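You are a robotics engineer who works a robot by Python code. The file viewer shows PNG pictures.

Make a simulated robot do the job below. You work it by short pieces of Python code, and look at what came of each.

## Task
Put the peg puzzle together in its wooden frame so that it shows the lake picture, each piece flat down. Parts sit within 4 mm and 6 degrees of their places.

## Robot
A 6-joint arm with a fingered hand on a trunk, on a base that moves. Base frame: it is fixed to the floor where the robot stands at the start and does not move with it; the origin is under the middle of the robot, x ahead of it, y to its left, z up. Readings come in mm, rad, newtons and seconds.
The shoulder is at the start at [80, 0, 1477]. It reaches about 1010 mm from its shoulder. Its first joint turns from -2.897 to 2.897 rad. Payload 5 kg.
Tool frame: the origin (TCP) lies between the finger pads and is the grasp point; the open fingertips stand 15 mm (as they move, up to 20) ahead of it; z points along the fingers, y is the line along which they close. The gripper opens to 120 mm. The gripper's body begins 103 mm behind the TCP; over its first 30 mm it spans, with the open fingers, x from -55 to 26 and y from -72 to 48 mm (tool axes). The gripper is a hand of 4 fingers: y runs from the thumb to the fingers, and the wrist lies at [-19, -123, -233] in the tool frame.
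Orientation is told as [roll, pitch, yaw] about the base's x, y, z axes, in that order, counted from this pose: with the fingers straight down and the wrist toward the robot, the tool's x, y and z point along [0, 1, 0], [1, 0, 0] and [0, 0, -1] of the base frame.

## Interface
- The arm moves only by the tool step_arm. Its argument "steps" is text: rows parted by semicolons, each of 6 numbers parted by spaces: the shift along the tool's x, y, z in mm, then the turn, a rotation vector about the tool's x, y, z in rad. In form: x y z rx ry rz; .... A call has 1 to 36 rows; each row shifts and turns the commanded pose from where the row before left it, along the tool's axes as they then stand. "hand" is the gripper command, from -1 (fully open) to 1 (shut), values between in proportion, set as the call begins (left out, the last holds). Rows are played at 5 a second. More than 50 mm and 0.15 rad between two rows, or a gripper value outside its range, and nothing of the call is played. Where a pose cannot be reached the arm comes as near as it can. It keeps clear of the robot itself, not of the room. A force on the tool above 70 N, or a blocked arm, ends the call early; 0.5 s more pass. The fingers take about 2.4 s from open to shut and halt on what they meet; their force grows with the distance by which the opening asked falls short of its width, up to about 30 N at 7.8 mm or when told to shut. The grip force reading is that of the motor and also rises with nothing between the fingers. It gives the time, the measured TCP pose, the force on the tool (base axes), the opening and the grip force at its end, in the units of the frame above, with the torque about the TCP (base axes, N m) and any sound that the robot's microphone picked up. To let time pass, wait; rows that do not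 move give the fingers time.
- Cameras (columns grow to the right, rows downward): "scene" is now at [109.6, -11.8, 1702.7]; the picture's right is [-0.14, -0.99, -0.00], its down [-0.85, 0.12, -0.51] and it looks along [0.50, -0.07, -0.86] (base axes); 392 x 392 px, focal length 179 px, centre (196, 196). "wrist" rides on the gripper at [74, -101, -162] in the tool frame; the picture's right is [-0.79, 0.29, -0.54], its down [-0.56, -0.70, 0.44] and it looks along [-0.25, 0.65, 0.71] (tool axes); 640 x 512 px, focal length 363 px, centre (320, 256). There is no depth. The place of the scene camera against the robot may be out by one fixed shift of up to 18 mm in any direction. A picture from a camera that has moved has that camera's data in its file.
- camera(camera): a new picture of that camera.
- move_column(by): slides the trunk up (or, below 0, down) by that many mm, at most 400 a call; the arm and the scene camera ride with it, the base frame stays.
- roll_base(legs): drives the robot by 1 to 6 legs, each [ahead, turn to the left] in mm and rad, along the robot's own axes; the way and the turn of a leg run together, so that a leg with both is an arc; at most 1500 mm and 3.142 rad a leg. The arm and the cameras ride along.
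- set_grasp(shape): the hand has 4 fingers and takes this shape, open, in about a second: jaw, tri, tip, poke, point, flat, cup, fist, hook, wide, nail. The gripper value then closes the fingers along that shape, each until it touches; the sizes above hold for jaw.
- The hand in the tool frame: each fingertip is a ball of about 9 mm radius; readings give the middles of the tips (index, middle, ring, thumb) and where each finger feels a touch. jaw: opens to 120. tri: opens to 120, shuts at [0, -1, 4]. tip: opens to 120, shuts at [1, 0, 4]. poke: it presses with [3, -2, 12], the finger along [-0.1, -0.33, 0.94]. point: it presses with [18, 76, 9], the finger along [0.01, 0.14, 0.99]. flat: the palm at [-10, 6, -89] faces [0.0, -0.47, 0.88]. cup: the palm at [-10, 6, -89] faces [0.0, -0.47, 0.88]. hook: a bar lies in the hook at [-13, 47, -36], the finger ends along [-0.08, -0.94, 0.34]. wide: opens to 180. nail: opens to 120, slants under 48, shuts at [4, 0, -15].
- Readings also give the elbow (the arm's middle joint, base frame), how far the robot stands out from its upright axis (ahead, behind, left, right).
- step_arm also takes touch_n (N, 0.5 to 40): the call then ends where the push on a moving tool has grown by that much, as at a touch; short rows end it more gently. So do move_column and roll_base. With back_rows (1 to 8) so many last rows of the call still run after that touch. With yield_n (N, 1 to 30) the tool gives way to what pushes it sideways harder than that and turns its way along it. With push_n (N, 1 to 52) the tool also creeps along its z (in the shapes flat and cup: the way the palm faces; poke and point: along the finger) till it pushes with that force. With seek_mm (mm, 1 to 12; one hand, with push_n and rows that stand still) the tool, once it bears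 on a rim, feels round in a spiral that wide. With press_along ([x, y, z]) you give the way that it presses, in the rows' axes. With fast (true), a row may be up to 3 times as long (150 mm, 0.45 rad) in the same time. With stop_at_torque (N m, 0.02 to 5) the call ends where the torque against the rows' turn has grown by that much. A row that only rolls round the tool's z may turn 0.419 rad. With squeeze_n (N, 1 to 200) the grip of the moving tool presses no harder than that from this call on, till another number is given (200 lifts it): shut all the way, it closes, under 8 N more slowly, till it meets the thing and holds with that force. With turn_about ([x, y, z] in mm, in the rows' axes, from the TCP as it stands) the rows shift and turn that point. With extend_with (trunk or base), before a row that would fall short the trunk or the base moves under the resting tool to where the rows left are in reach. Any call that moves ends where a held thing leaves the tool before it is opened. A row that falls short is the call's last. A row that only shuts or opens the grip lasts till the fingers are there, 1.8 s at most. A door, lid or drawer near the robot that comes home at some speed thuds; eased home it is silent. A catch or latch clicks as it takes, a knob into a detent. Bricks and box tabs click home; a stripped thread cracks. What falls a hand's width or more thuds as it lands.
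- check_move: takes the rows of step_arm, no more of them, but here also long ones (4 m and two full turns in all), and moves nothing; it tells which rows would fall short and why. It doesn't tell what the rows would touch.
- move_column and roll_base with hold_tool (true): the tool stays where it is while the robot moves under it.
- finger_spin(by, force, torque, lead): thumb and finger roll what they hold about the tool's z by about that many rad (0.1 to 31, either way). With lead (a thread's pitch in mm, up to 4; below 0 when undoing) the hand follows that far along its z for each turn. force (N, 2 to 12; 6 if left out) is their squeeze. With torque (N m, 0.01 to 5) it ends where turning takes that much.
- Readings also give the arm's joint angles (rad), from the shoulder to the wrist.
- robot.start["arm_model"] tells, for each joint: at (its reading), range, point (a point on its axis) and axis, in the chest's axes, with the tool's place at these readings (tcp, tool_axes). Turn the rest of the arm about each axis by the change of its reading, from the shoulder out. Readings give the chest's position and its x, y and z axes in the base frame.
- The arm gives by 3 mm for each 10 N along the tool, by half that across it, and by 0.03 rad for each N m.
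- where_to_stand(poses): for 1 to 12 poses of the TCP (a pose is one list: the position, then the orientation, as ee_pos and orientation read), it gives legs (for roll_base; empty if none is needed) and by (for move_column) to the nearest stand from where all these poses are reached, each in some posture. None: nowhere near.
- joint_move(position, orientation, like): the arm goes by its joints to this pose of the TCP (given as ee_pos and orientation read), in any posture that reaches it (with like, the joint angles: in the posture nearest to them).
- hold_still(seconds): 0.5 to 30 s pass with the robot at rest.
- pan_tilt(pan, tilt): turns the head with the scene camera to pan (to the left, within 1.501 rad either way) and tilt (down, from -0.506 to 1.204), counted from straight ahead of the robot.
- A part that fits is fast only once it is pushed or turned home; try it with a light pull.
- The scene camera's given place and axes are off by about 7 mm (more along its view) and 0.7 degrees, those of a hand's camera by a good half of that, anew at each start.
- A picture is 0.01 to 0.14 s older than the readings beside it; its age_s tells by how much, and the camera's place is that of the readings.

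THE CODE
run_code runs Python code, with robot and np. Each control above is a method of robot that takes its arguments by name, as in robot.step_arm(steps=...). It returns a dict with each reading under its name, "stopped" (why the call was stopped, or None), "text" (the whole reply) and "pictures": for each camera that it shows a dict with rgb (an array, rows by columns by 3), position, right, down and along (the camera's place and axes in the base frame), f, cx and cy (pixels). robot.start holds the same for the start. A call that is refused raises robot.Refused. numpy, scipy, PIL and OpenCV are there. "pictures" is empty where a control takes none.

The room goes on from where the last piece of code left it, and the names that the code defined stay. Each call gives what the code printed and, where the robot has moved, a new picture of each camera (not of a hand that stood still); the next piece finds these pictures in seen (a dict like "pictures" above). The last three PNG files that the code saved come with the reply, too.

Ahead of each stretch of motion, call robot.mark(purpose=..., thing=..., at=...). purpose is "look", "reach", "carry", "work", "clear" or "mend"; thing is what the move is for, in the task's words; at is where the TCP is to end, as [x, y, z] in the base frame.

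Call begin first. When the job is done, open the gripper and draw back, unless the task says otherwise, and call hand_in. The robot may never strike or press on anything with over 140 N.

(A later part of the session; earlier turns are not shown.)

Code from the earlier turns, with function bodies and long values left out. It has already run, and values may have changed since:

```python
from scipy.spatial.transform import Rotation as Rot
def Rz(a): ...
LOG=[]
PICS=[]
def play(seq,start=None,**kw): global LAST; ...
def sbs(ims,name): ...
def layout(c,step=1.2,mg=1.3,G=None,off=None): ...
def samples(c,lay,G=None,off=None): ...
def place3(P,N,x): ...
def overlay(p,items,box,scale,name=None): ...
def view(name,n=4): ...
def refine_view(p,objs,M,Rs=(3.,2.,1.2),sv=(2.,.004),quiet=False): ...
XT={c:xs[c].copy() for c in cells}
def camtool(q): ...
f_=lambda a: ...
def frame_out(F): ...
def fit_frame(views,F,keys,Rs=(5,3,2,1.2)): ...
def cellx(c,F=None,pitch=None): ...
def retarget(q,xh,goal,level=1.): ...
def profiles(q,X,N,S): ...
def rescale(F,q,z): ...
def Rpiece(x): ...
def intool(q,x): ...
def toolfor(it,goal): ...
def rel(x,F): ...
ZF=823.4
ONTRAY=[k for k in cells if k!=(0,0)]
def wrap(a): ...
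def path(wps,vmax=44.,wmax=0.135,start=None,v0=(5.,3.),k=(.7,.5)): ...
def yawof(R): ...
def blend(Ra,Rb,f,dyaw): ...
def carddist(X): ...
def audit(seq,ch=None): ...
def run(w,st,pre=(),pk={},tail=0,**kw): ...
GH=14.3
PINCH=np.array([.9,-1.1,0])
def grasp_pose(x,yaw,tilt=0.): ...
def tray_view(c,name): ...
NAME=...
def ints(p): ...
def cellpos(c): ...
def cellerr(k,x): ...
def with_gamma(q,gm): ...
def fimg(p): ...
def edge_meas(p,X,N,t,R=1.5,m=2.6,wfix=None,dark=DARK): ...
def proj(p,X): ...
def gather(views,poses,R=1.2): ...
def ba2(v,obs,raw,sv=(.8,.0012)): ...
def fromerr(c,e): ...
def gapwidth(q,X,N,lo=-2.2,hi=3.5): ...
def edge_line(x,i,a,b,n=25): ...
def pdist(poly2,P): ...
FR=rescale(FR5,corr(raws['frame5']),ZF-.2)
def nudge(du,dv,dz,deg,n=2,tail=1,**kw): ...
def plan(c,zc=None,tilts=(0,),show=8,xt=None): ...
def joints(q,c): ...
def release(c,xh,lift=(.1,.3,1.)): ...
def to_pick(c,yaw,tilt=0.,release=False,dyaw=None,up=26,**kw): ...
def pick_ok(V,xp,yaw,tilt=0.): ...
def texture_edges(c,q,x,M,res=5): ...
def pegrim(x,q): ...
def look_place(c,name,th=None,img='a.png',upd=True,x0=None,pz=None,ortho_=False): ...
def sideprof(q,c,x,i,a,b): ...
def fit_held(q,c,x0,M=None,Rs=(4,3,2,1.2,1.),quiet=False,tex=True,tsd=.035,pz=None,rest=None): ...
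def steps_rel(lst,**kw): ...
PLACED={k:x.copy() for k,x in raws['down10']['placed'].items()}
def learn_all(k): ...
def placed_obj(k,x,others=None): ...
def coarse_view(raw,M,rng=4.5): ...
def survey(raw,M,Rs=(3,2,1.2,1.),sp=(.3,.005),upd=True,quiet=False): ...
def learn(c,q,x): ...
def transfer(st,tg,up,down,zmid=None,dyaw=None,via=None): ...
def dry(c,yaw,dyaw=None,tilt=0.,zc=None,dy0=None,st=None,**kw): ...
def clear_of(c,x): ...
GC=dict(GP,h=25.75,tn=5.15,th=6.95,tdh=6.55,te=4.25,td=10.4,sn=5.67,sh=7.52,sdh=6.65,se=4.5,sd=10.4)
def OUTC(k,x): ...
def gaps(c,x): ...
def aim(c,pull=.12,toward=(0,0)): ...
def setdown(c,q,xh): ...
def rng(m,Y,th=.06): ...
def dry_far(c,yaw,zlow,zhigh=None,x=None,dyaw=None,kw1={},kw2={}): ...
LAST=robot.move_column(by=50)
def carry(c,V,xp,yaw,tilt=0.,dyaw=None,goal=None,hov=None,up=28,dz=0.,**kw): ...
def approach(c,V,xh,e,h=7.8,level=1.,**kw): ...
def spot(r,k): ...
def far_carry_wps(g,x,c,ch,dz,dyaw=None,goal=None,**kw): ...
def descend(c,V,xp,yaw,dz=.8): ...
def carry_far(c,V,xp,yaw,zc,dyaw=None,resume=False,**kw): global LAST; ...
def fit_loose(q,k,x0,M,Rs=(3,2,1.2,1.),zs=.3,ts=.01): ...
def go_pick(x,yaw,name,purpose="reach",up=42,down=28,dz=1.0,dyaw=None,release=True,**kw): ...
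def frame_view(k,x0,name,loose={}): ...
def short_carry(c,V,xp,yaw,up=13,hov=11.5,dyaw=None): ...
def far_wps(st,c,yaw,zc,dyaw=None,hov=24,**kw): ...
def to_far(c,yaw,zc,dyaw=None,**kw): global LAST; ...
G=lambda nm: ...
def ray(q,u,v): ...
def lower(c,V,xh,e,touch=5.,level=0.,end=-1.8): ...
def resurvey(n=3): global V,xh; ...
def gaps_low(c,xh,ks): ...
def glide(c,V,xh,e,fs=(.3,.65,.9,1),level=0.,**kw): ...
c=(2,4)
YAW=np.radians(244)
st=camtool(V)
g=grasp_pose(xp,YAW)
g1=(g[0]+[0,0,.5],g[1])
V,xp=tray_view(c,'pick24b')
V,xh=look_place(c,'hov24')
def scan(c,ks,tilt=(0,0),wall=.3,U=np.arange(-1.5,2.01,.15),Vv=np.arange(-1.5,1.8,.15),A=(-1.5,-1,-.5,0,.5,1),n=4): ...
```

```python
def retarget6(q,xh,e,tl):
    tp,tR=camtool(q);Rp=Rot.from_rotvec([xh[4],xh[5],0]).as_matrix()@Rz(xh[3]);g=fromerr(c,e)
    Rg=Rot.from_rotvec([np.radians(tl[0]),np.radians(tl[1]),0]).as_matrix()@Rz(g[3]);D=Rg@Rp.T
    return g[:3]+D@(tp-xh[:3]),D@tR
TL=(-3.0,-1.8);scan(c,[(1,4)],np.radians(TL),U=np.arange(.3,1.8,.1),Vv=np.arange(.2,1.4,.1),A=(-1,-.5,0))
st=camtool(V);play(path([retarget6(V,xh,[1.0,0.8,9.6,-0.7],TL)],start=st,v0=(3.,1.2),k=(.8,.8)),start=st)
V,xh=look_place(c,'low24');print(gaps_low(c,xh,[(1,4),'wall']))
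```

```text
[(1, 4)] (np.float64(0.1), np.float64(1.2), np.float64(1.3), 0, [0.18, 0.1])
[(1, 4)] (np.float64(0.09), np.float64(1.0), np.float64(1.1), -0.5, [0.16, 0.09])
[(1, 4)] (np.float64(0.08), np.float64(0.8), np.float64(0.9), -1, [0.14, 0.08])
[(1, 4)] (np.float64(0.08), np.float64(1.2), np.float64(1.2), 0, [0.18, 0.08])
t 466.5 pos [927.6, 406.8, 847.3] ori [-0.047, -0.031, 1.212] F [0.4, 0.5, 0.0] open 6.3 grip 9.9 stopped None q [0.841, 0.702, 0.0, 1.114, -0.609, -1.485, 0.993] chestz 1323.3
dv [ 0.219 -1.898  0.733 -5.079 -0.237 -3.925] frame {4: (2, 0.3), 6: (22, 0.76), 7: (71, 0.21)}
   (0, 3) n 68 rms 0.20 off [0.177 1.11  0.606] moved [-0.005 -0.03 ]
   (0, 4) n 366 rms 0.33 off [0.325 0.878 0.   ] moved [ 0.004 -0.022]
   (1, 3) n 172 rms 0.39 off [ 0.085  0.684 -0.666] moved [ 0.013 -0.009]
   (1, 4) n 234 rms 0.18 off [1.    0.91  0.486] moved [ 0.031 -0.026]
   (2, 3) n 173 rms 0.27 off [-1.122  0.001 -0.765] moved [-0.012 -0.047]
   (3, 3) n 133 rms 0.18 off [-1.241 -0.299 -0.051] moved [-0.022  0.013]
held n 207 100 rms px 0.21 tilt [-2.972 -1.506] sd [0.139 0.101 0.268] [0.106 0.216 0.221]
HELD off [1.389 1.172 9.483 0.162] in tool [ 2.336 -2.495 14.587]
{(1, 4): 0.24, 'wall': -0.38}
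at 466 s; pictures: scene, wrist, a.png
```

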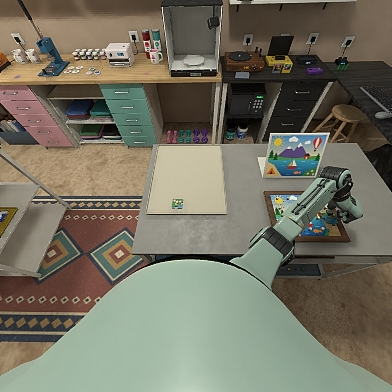

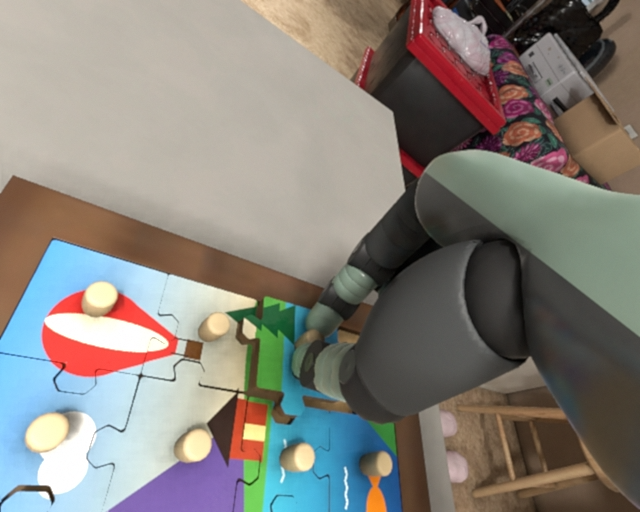

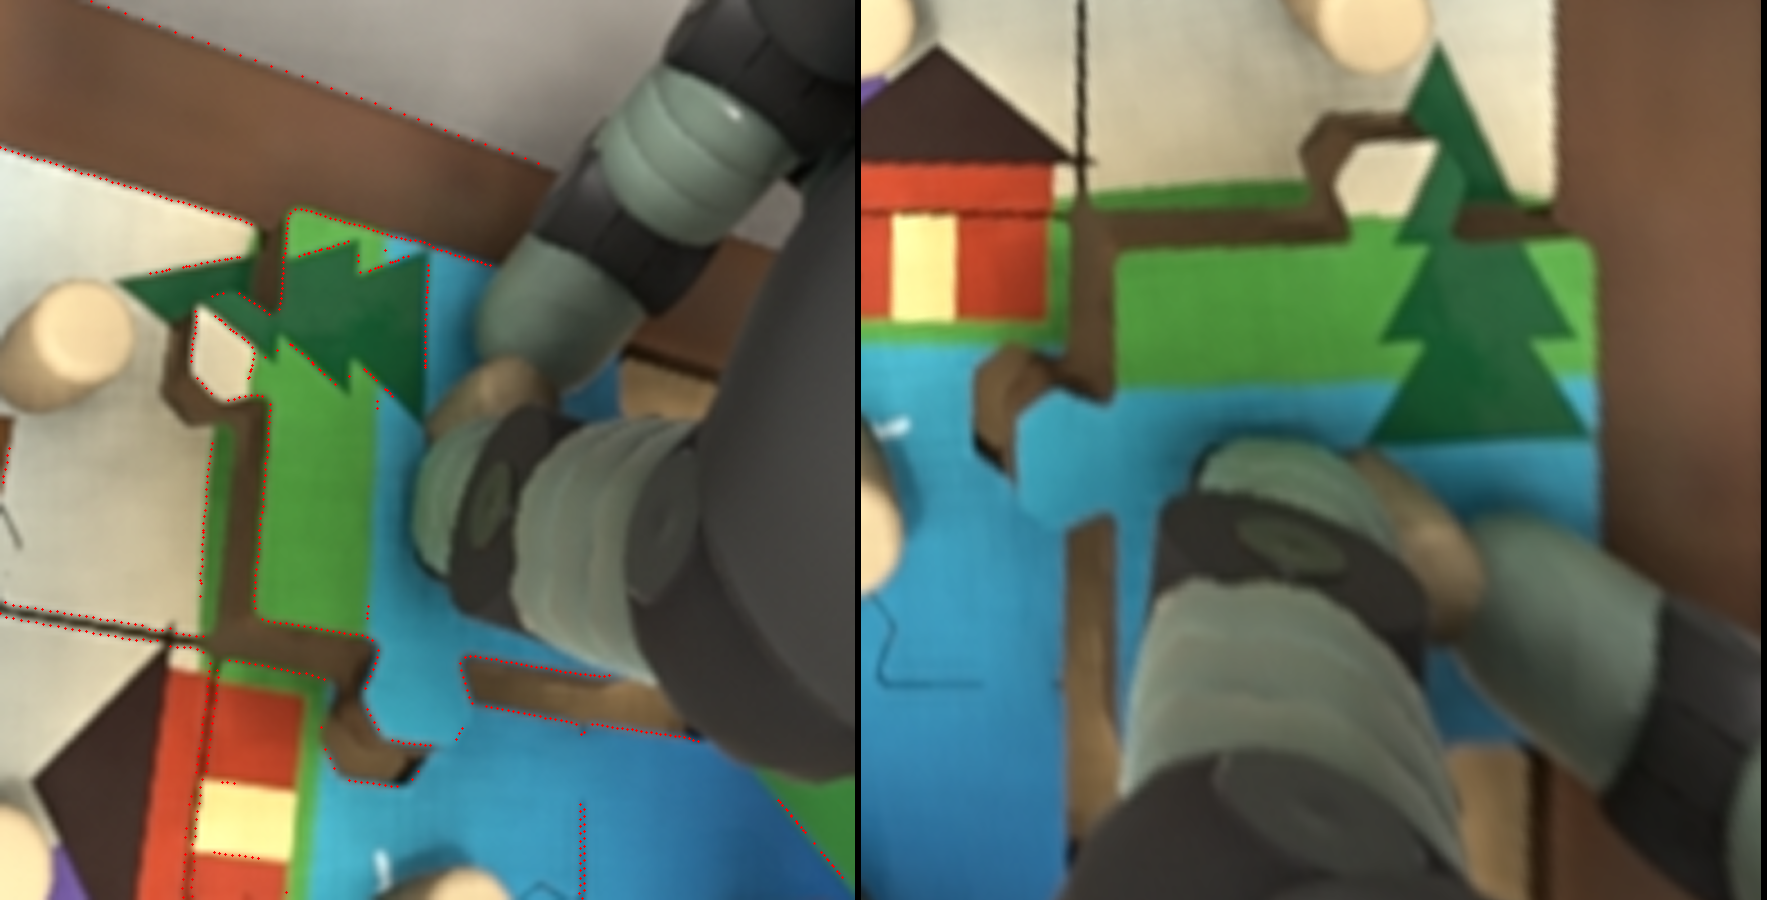

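```python
seq=[retarget6(V,xh,[1.15,1.0,h,-0.25],np.degrees(xh[4:])) for h in (9.0,7.9,6.6,5.5)]
play(seq,start=camtool(V),touch_n=3.);V,xh=look_place(c,'dip24');print(gaps_low(c,xh,[(1,4),'wall']))
```

```text
t 467.6 pos [925.0, 406.9, 842.7] ori [-0.047, -0.031, 1.212] F [0.1, -1.5, -0.5] open 6.3 grip 9.7 stopped None q [0.841, 0.702, 0.0, 1.1, -0.609, -1.473, 1.002] chestz 1323.3
dv [-0.551 -0.83   0.063 -2.779 -0.164 -3.569] frame {4: (2, 0.29), 6: (23, 0.62), 7: (70, 0.29)}
   (0, 3) n 69 rms 0.17 off [0.182 1.11  0.627] moved [0.001 0.004]
   (0, 4) n 386 rms 0.31 off [ 0.356  0.852 -0.032] moved [0.027 0.029]
   (1, 3) n 166 rms 0.52 off [ 0.105  0.722 -0.643] moved [-0.038  0.021]
   (1, 4) n 227 rms 0.25 off [0.726 0.642 0.131] moved [ 0.258 -0.284]
   (2, 3) n 146 rms 0.23 off [-1.098  0.026 -0.736] moved [-0.025  0.025]
   (3, 3) n 121 rms 0.20 off [-1.266 -0.218 -0.089] moved [-0.082 -0.022]
held n 182 100 rms px 0.24 tilt [-3.926 -3.214] sd [0.178 0.122 0.329] [0.115 0.264 0.228]
HELD off [1.293 0.347 4.578 0.454] in tool [ 1.476 -2.677 14.528]
{(1, 4): 0.12, 'wall': -0.33}
at 468 s; pictures: scene, wrist, a.png
```

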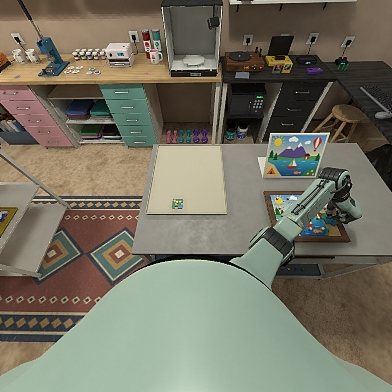

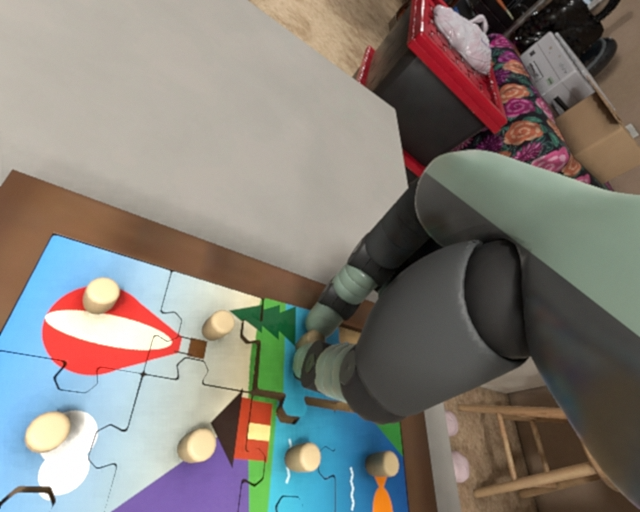

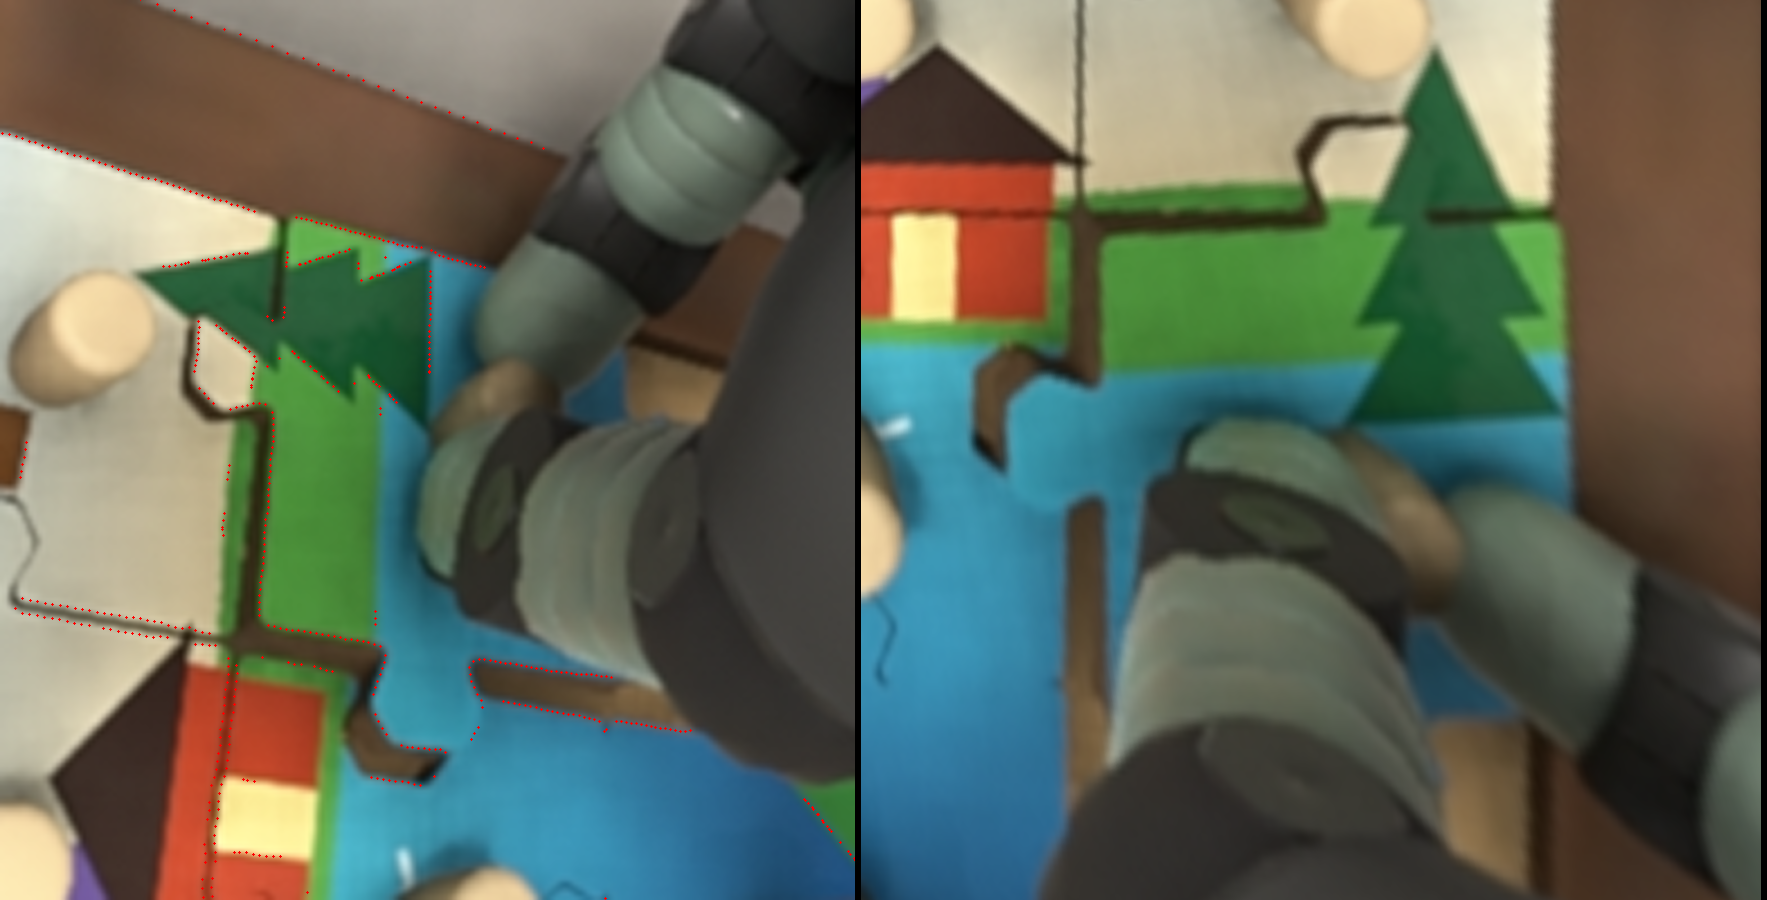

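```python
import inspect
print(c, cellerr(c,xh) if True else None)
```

```text
(2, 4) [1.293 0.347 4.578 0.454]
at 468 s; pictures: none, as the robot has not moved
```

```python
glide(c,V,xh,np.array([-0.5,-0.4,4.9,-0.4]),touch_n=5.)
V,xh=look_place(c,'drag24')
print(gaps_low(c,xh,[(2,3),(1,4),'wall']),np.degrees(xh[4:6]))
for k in [(1,4),(2,3),(3,3),(1,3)]: print(k,cellerr(k,PLACED[k]))
```

```text
t 468.6 pos [926.8, 406.1, 843.6] ori [-0.051, -0.04, 1.191] F [-0.4, -0.1, 0.4] open 6.2 grip 10.0 stopped None q [0.836, 0.702, 0.0, 1.098, -0.627, -1.485, 1.021] chestz 1323.3
dv [-0.394 -1.008  0.655 -2.537 -0.127 -1.707] frame {6: (22, 0.38), 7: (72, 0.2)}
   (0, 3) n 66 rms 0.16 off [0.179 1.122 0.652] moved [-0.012 -0.002]
   (0, 4) n 369 rms 0.32 off [ 0.328  0.811 -0.062] moved [ 0.04 -0.03]
   (1, 3) n 135 rms 0.48 off [ 0.213  0.707 -0.667] moved [0.019 0.108]
   (1, 4) n 214 rms 0.26 off [ 0.133  0.4   -0.876] moved [ 0.219 -0.602]
   (2, 3) n 130 rms 0.30 off [-1.088  0.161 -0.746] moved [-0.134  0.015]
   (3, 3) n 126 rms 0.18 off [-1.262 -0.014 -0.197] moved [-0.204  0.011]
held n 187 100 rms px 0.21 tilt [-2.625 -2.21 ] sd [0.156 0.111 0.283] [0.113 0.234 0.222]
HELD off [ 0.232 -0.801  4.671  1.091] in tool [ 1.953 -2.673 14.416]
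{(2, 3): -1.4, (1, 4): -0.43, 'wall': 0.33} [-2.625 -2.21 ]
(1, 4) [ 0.133  0.4    0.    -0.876]
(2, 3) [-1.088  0.161  0.    -0.746]
(3, 3) [-1.262 -0.014  0.    -0.197]
(1, 3) [ 0.213  0.707  0.    -0.667]
at 469 s; pictures: scene, wrist, a.png
```

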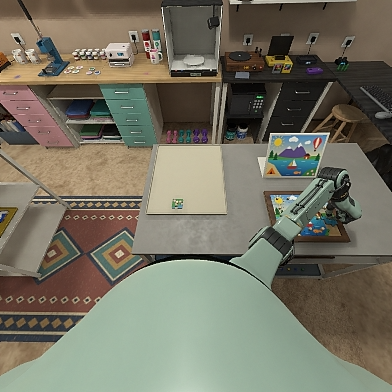

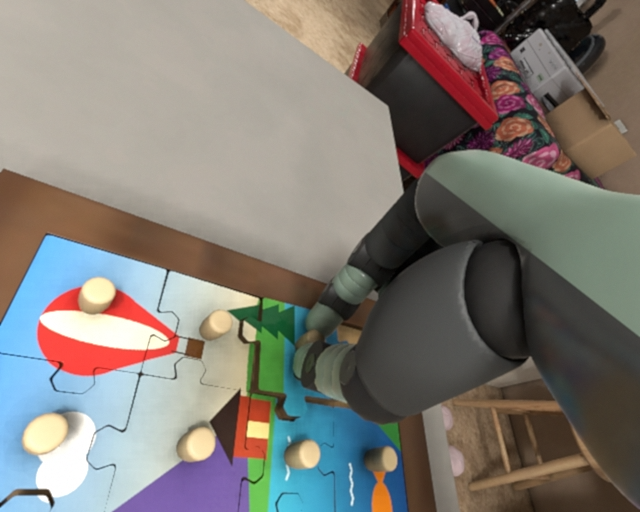

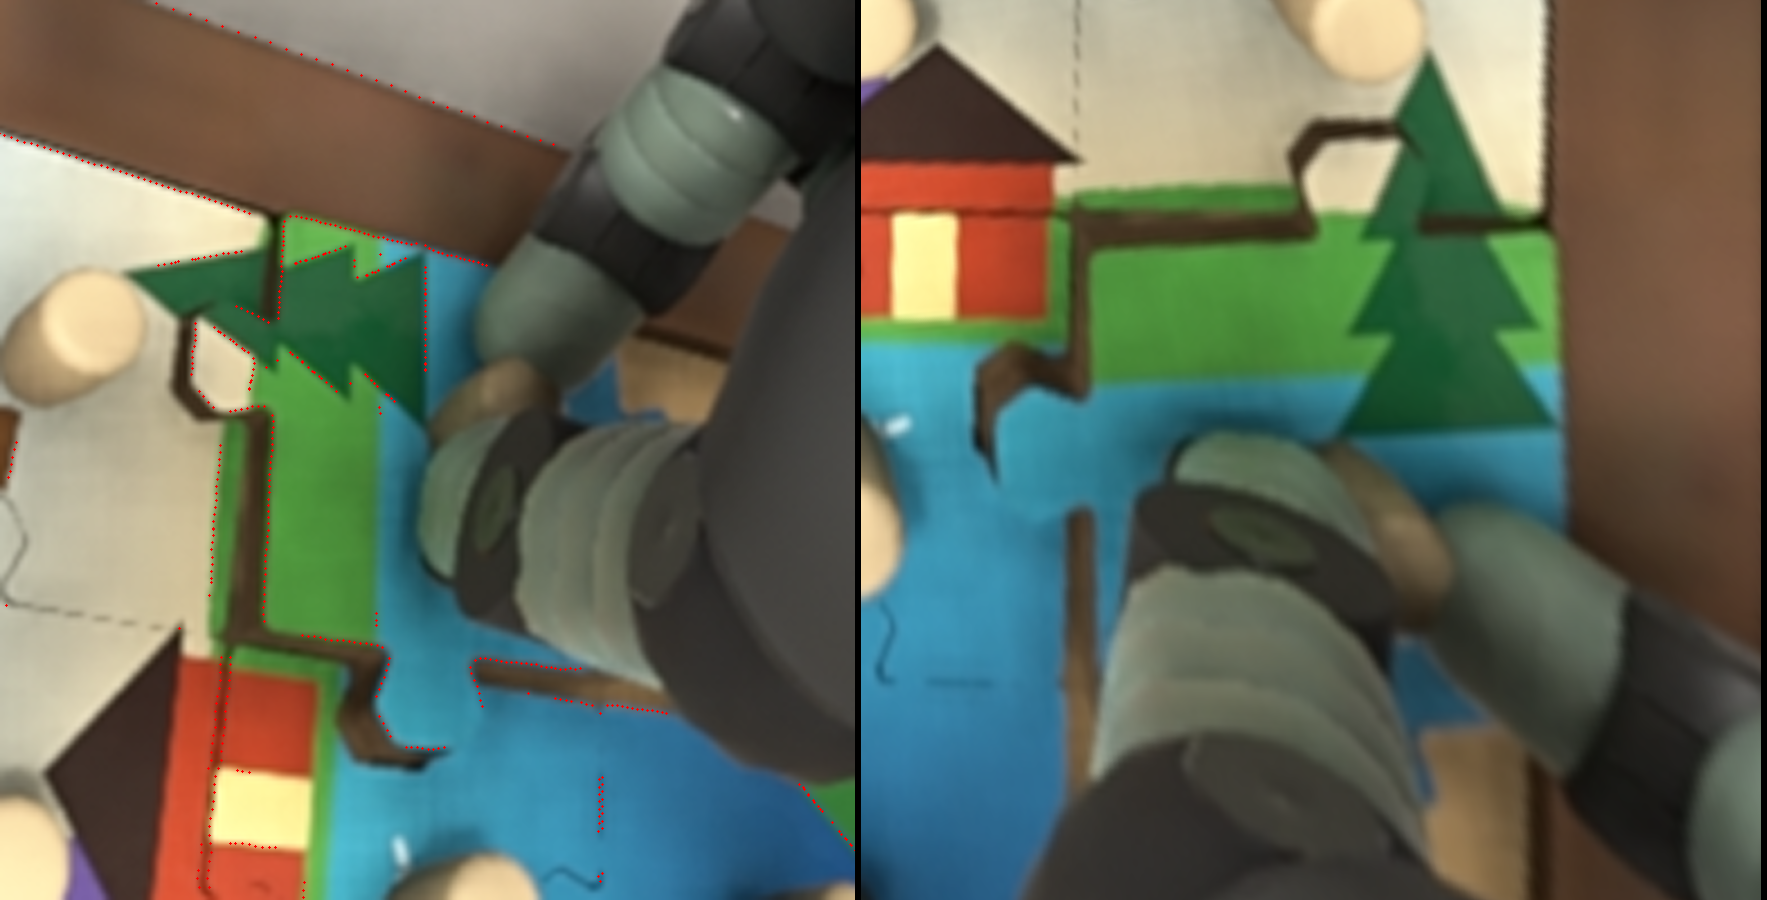

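```python
scan(c,[(2,3),(1,4)],tilt=tuple(xh[4:6]),A=(-2,-1.5,-1,-.5,0,.5,1,1.5))
scan(c,[(2,3)],tilt=tuple(xh[4:6]),A=(-2,-1.5,-1,-.5,0,.5,1,1.5))
scan(c,[(1,4)],tilt=tuple(xh[4:6]),A=(-2,-1.5,-1,-.5,0,.5,1,1.5))
scan(c,[(2,3),(1,4)],A=(-2,-1.5,-1,-.5,0,.5,1,1.5))
print(FR, xh)
```

```text
[(2, 3), (1, 4)] (np.float64(0.1), np.float64(-0.3), np.float64(-0.15), -0.5, [1.42, 0.21, 0.1])
[(2, 3), (1, 4)] (np.float64(0.1), np.float64(-0.0), np.float64(0.15), 0, [1.34, 0.1, 0.19])
[(2, 3), (1, 4)] (np.float64(0.09), np.float64(-0.15), np.float64(-0.15), -0.5, [1.27, 0.17, 0.09])
[(2, 3), (1, 4)] (np.float64(0.08), np.float64(-0.45), np.float64(-0.3), -1, [1.35, 0.13, 0.08])
[(2, 3)] (np.float64(0.34), np.float64(-0.9), np.float64(-0.45), -1, [1.8, 0.34])
[(2, 3)] (np.float64(0.34), np.float64(-0.9), np.float64(-0.15), -0.5, [2.02, 0.34])
[(2, 3)] (np.float64(0.34), np.float64(-0.75), np.float64(-0.15), -0.5, [1.87, 0.34])
[(2, 3)] (np.float64(0.32), np.float64(-0.75), np.float64(-0.45), -1, [1.65, 0.32])
[(1, 4)] (np.float64(0.33), np.float64(-0.45), np.float64(0.6), -1, [1.35, 0.33])
[(1, 4)] (np.float64(0.32), np.float64(-0.45), np.float64(0.75), -1, [1.35, 0.32])
[(1, 4)] (np.float64(0.3), np.float64(-0.15), np.float64(0.6), -0.5, [1.27, 0.3])
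[(1, 4)] (np.float64(0.29), np.float64(-0.6), np.float64(0.75), -1, [1.5, 0.29])
[(2, 3), (1, 4)] (np.float64(0.12), np.float64(-0.45), np.float64(-0.45), -0.5, [1.33, 0.15, 0.12])
[(2, 3), (1, 4)] (np.float64(0.11), np.float64(-0.45), np.float64(-0.3), -0.5, [1.33, 0.11, 0.17])
[(2, 3), (1, 4)] (np.float64(0.11), np.float64(-0.3), np.float64(-0.15), 0, [1.4, 0.13, 0.11])
[(2, 3), (1, 4)] (np.float64(0.09), np.float64(-0.75), np.float64(-0.6), -1, [1.4, 0.22, 0.09])
{'x': np.float64(785.8230120752884), 'y': np.float64(175.82310999864833), 'z': 823.1999999999999, 'th': np.float64(1.5332885305793953), 'W': 261.05, 'H': 209.0, 'rw': 24.7, 't': 4.7} [925.833 405.466 828.071   1.552  -0.046  -0.039]
at 469 s; pictures: none, as the robot has not moved
```

```python
glide(c,V,xh,np.array([-0.55,-0.05,4.7,-0.7]),fs=(.5,.9,1),touch_n=5.)
V,xh=look_place(c,'drag24b')
print(gaps_low(c,xh,[(2,3),(1,4),'wall']),np.degrees(xh[4:6]))
for k in [(1,4),(2,3),(3,3),(1,3)]: print(k,cellerr(k,PLACED[k]))
```

```text
t 469.4 pos [927.1, 405.9, 843.5] ori [-0.049, -0.035, 1.163] F [0.2, -0.5, 0.2] open 6.2 grip 9.6 stopped None q [0.831, 0.71, 0.0, 1.082, -0.634, -1.499, 1.052] chestz 1323.3
dv [ 0.424 -1.694  0.216 -4.249 -2.731 -2.163] frame {6: (23, 0.47), 7: (73, 0.25)}
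   (3, 2) n 1 rms 0.70 off [-1.092 -0.898  0.518] moved [-0.002 -0.059]
   (0, 3) n 64 rms 0.18 off [0.189 1.161 0.662] moved [-0.038  0.011]
   (0, 4) n 377 rms 0.32 off [ 0.359  0.944 -0.006] moved [-0.132  0.036]
   (1, 3) n 160 rms 0.41 off [ 0.144  0.753 -0.62 ] moved [-0.048 -0.067]
   (1, 4) n 229 rms 0.16 off [ 0.118  0.404 -0.995] moved [-0.004 -0.014]
   (2, 3) n 125 rms 0.23 off [-0.985  0.136 -0.592] moved [0.029 0.102]
   (3, 3) n 104 rms 0.19 off [-1.395 -0.107 -0.077] moved [ 0.088 -0.136]
held n 194 100 rms px 0.22 tilt [-3.007 -2.038] sd [0.177 0.123 0.312] [0.115 0.245 0.235]
HELD off [-0.956 -0.003  4.936 -0.479] in tool [ 1.893 -2.661 14.491]
{(2, 3): 0.2, (1, 4): -0.49, 'wall': 1.82} [-3.007 -2.038]
(1, 4) [ 0.118  0.404  0.    -0.995]
(2, 3) [-0.985  0.136  0.    -0.592]
(3, 3) [-1.395 -0.107  0.    -0.077]
(1, 3) [ 0.144  0.753  0.    -0.62 ]
at 469 s; pictures: scene, wrist, a.png
```

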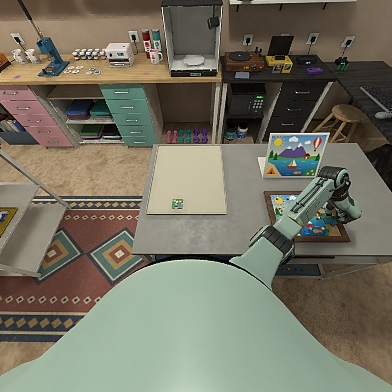

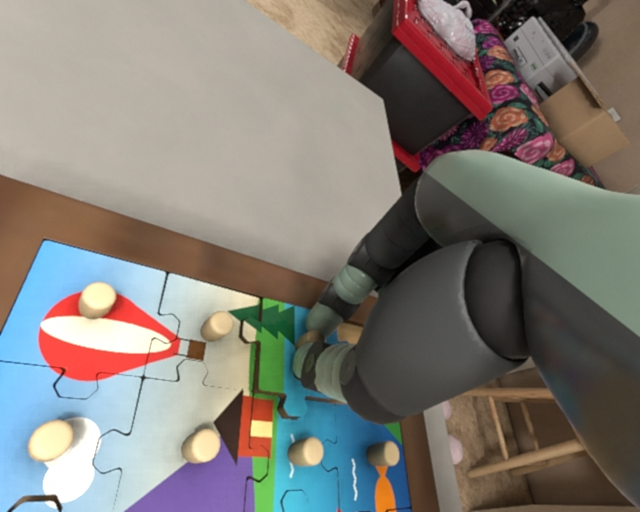

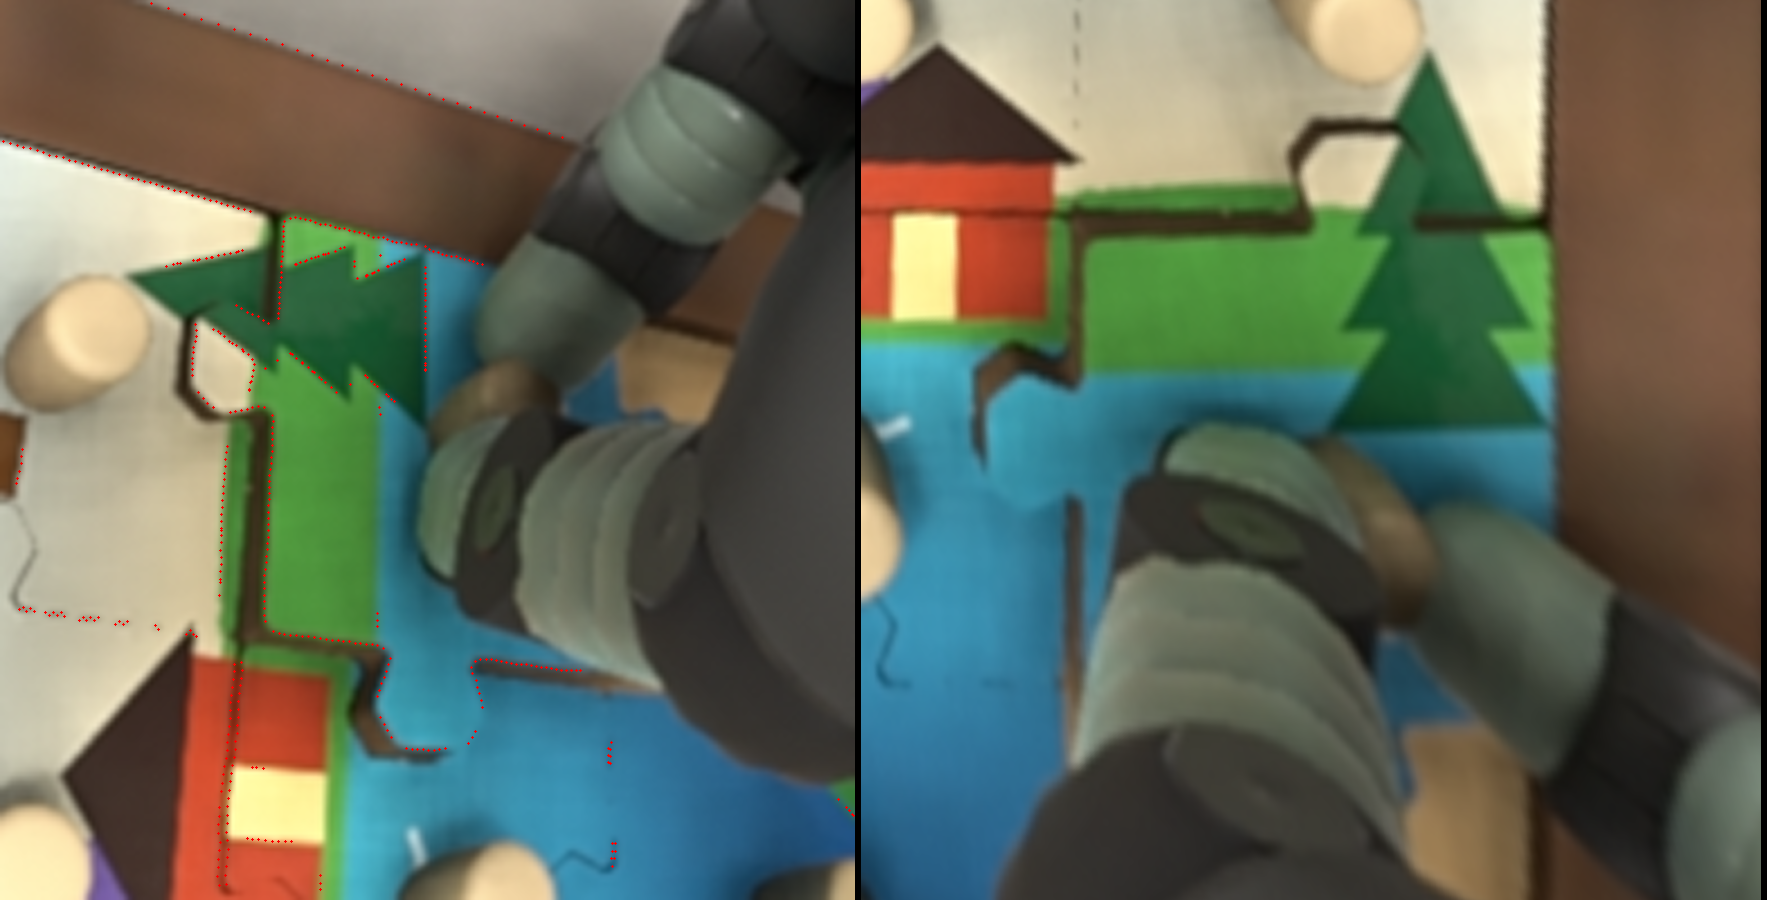

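```python
e0=cellerr(c,xh)
seq=[]
for h,lv,f in [(3.9,.05,.2),(2.8,.25,.5),(1.6,.55,.8),(.4,.85,1),(-.5,1,1),(-1.1,1,1)]:
    e=np.array([e0[0]+f*(-.7-e0[0]),e0[1]+f*(-.2-e0[1]),h,-.55])
    seq.append(retarget(V,xh,fromerr(c,e),lv))
play(seq,start=camtool(V),touch_n=5.)
V,xh=look_place(c,'in24')
print(np.degrees(xh[4:6]))
```

```text
t 470.8 pos [927.4, 403.7, 838.1] ori [0.002, -0.067, 1.15] F [0.2, 0.4, 0.8] open 6.2 grip 9.8 stopped None q [0.829, 0.667, 0.0, 1.134, -0.644, -1.463, 1.089] chestz 1323.4
dv [ 0.189 -2.107  0.887 -4.878 -3.918 -4.288] frame {6: (23, 0.42), 7: (72, 0.14)}
   (3, 2) n 0 rms 0.00 off [-1.092 -0.898  0.518] moved [0. 0.]
   (0, 3) n 67 rms 0.15 off [0.158 1.196 0.652] moved [-0.036 -0.03 ]
   (0, 4) n 373 rms 0.32 off [0.318 1.053 0.029] moved [-0.11  -0.037]
   (1, 3) n 154 rms 0.33 off [ 0.084  0.699 -0.697] moved [ 0.052 -0.062]
   (1, 4) n 216 rms 0.15 off [ 0.279  0.368 -0.743] moved [0.042 0.159]
   (2, 3) n 121 rms 0.28 off [-1.163  0.175 -0.45 ] moved [-0.047 -0.177]
   (3, 3) n 109 rms 0.20 off [-1.359 -0.101  0.01 ] moved [-0.004  0.036]
held n 119 100 rms px 0.26 tilt [-0.169 -0.245] sd [0.215 0.168 0.406] [0.174 0.34  0.32 ]
HELD off [ 0.022 -0.191 -0.327 -0.894] in tool [ 1.875 -2.268 14.926]
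[-0.169 -0.245]
at 471 s; pictures: scene, wrist, a.png
```

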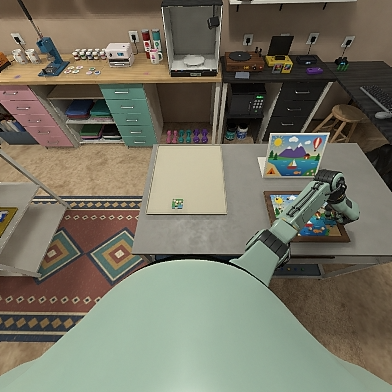

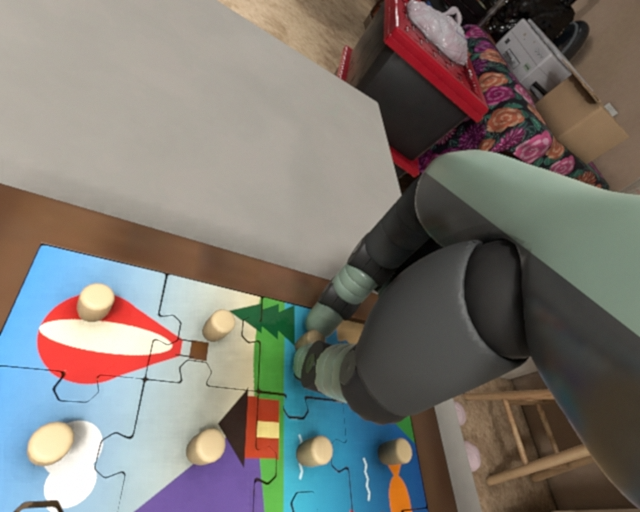

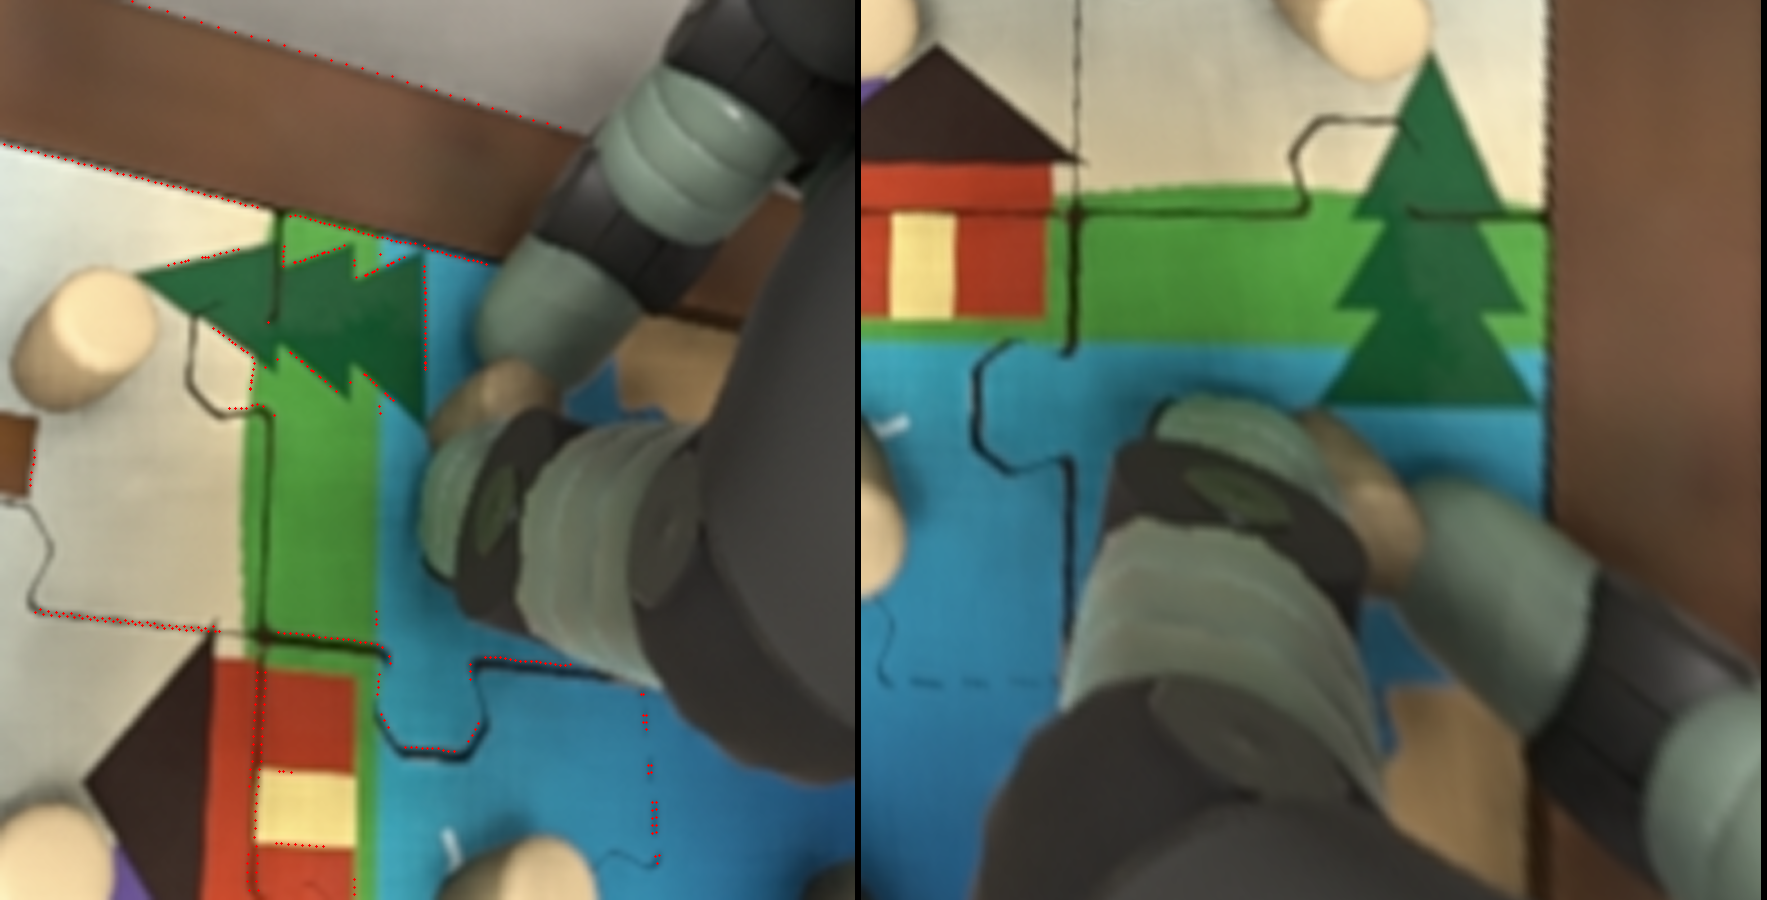

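```python
x=np.array(xh[:4]);x[2]=ZF;PLACED[c]=x
print(cellerr(c,PLACED[c]),PLACED[(2,3)].shape)
c2=(3,4)
_c=c;c=c2
scan(c2,[(2,4),(3,3)],A=(-2,-1.5,-1,-.5,0,.5,1))
c=_c
print(XT[c2],np.degrees(XT[c2][3]),ONTRAY, NAME[c2])
```

```text
[ 0.022 -0.191  0.    -0.894] (4,)
[(2, 4), (3, 3)] (np.float64(0.19), np.float64(-0.75), np.float64(-0.3), -0.5, [0.53, 0.23, 0.19])
[(2, 4), (3, 3)] (np.float64(0.15), np.float64(-0.9), np.float64(-0.45), -1, [0.15, 0.24, 0.19])
[(2, 4), (3, 3)] (np.float64(0.15), np.float64(-0.75), np.float64(-0.45), -1, [0.15, 0.21, 0.15])
[(2, 4), (3, 3)] (np.float64(0.15), np.float64(-0.6), np.float64(-0.3), -0.5, [0.53, 0.3, 0.15])
[ 812.734 -281.86   814.642   -1.635] -93.6765209171642 [(3, 4)] flowers piece
at 471 s; pictures: none, as the robot has not moved
```

```python
c=(3,4);YAW=np.radians(244)
dry(c,YAW,dyaw=-np.pi,dy0=np.pi)
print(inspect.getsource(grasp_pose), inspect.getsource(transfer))
```

```text
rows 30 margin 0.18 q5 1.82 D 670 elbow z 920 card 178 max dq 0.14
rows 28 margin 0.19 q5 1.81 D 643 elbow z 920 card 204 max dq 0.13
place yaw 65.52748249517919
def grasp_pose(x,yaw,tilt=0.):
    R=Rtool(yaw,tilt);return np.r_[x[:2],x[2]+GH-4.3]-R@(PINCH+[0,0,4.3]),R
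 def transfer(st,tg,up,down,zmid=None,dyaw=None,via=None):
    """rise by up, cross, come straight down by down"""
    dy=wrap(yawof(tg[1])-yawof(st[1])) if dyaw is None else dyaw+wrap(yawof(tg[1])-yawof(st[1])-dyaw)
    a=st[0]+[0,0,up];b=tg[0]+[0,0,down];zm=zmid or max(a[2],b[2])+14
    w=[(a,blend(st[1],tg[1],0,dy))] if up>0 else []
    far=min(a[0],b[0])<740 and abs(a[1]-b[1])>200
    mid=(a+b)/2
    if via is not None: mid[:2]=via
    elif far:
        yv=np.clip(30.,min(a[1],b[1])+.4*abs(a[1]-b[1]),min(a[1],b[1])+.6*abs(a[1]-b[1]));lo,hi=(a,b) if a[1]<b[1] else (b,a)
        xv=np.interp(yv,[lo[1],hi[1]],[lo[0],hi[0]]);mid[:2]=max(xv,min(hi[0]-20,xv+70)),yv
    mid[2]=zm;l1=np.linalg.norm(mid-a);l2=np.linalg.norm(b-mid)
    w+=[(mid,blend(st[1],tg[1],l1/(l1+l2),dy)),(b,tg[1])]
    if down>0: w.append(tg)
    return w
at 471 s; pictures: none, as the robot has not moved
```

```python
go_pick(XT[c],YAW,NAME[c],up=38,dz=2,dyaw=np.pi)
V,xp=tray_view(c,'pick34')
print(pick_ok(V,xp,YAW))
```

```text
rows 35 margin 0.18 q5 1.82 D 673 elbow z 921 card 180 max dq 0.13
t 479.9 pos [817.3, -283.7, 828.4] ori [-0.004, 0.003, -2.015] F [0.5, 0.0, 0.6] open 27.1 grip 0.0 stopped None q [0.051, 0.218, 0.0, 1.847, 0.593, -1.765, -1.004] chestz 1323.3
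err [ 5.55  -1.557 -3.813  3.898  1.824  7.952] lean [0.0006, 0.0115]
view fit n 64 rms px 0.25 dv [-0.207 -0.862 -1.918  0.539 -0.725 -0.785]
piece vs map [0.004 0.053] peg in tool [-6.02   0.524 14.114]
grasp correction [-6.974  1.578  0.204]
False
at 480 s; pictures: scene, wrist
```

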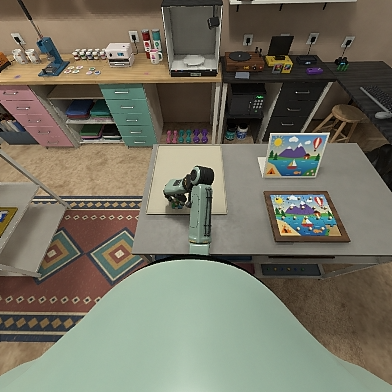

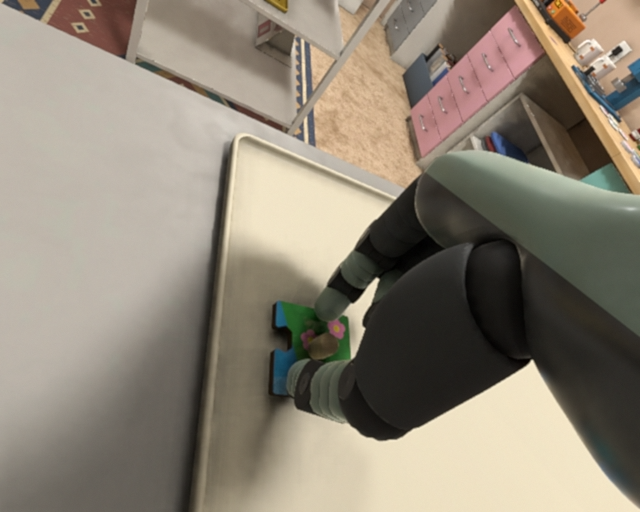

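```python
g=grasp_pose(xp,YAW);st=camtool(V)
play([(st[0]+.65*(g[0]-st[0]),g[1]),g],start=st)
V,xp=tray_view(c,'pick34b')
print(pick_ok(V,xp,YAW))
```

```text
t 480.8 pos [809.5, -281.5, 826.3] ori [-0.004, 0.001, -2.023] F [0.0, 0.0, 1.2] open 27.1 grip 0.1 stopped None q [0.054, 0.234, 0.0, 1.824, 0.593, -1.754, -1.004] chestz 1323.3
view fit n 28 rms px 0.26 dv [-0.591  0.071  0.098  0.117 -1.457 -6.872]
piece vs map [-0.082 -0.925] peg in tool [ 3.324  1.39  10.57 ]
grasp correction [ 1.046 -3.214  3.699]
True
at 481 s; pictures: scene, wrist
```

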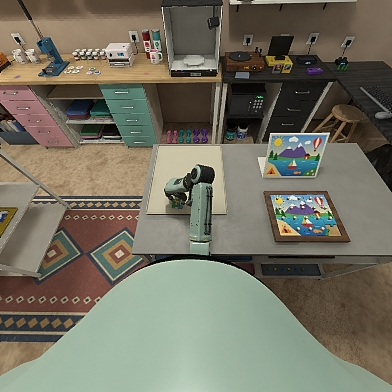

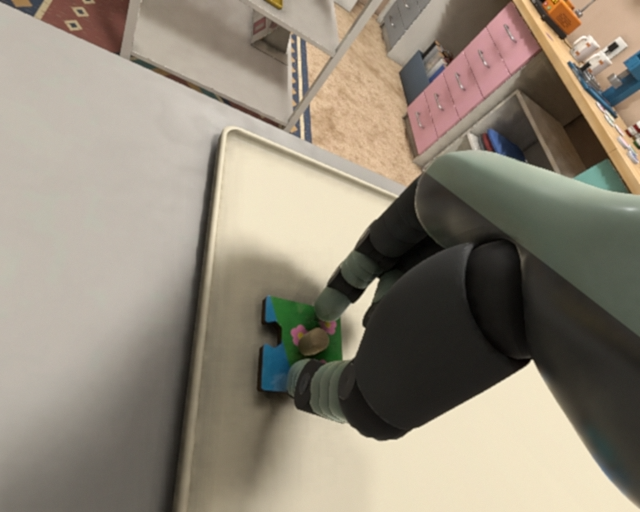

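```python
print(GH,PINCH)
for L in LOG:
    p=np.array(L['ee_pos'])
    if p[1]<0 and p[2]<835 and L['opening']>20: print(np.round(p,1),np.round(L['force'],1) if 'force' in L else None)
print(LAST['text'])
print(camtool(PICS[-1])[0],camtool(PICS[-2])[0],camtool(V)[0])
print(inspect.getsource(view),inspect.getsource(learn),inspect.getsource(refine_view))
box=(230,270,380,420)
from PIL import Image
A=overlay(V,[],box,6)
A2=overlay(PICS[-2],[],box,6)
sbs([A2,A],'a.png')
```

```text
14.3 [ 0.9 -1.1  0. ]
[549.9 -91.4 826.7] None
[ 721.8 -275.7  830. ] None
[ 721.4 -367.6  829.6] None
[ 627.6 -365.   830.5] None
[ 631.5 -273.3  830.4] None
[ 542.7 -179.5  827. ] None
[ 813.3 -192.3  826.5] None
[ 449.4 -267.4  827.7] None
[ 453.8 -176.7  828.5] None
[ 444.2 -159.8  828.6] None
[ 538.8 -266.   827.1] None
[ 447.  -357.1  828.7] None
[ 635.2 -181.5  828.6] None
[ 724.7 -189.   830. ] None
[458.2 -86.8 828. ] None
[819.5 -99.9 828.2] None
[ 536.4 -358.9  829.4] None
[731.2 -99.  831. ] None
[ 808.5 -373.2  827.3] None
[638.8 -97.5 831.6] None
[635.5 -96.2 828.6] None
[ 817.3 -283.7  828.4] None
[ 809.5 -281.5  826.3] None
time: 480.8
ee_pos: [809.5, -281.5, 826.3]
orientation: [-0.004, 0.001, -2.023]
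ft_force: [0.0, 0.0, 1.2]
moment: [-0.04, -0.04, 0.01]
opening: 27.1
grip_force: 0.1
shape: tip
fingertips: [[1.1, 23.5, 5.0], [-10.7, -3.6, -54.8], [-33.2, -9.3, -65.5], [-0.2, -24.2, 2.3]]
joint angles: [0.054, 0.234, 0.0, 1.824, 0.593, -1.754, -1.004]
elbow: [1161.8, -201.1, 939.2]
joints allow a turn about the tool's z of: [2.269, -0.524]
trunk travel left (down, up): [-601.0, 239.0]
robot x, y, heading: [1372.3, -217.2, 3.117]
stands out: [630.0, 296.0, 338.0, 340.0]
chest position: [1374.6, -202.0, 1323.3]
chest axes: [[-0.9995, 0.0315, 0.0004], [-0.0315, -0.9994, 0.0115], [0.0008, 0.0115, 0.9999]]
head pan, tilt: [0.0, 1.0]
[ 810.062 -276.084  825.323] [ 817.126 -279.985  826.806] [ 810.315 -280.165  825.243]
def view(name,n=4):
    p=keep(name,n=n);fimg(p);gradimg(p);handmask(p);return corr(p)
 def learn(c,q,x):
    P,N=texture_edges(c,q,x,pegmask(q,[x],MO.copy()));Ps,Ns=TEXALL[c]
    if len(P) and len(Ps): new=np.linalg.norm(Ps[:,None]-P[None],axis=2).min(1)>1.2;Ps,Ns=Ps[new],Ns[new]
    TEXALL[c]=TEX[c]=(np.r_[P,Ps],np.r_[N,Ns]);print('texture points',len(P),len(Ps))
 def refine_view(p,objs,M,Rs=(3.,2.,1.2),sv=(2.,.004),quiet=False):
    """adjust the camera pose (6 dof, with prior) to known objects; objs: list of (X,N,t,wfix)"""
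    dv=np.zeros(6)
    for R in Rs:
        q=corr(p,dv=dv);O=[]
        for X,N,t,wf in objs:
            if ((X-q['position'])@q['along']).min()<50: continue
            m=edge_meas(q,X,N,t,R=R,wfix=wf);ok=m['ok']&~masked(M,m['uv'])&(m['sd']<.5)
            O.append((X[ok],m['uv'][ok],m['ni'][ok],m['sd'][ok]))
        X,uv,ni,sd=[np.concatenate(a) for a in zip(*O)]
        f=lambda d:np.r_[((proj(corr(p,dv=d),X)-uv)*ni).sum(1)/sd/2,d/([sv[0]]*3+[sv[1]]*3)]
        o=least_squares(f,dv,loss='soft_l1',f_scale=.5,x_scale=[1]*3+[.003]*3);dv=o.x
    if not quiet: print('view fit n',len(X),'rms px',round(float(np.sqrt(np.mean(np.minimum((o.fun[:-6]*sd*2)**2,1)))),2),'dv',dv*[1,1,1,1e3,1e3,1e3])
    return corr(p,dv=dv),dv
at 481 s; pictures: a.png
```

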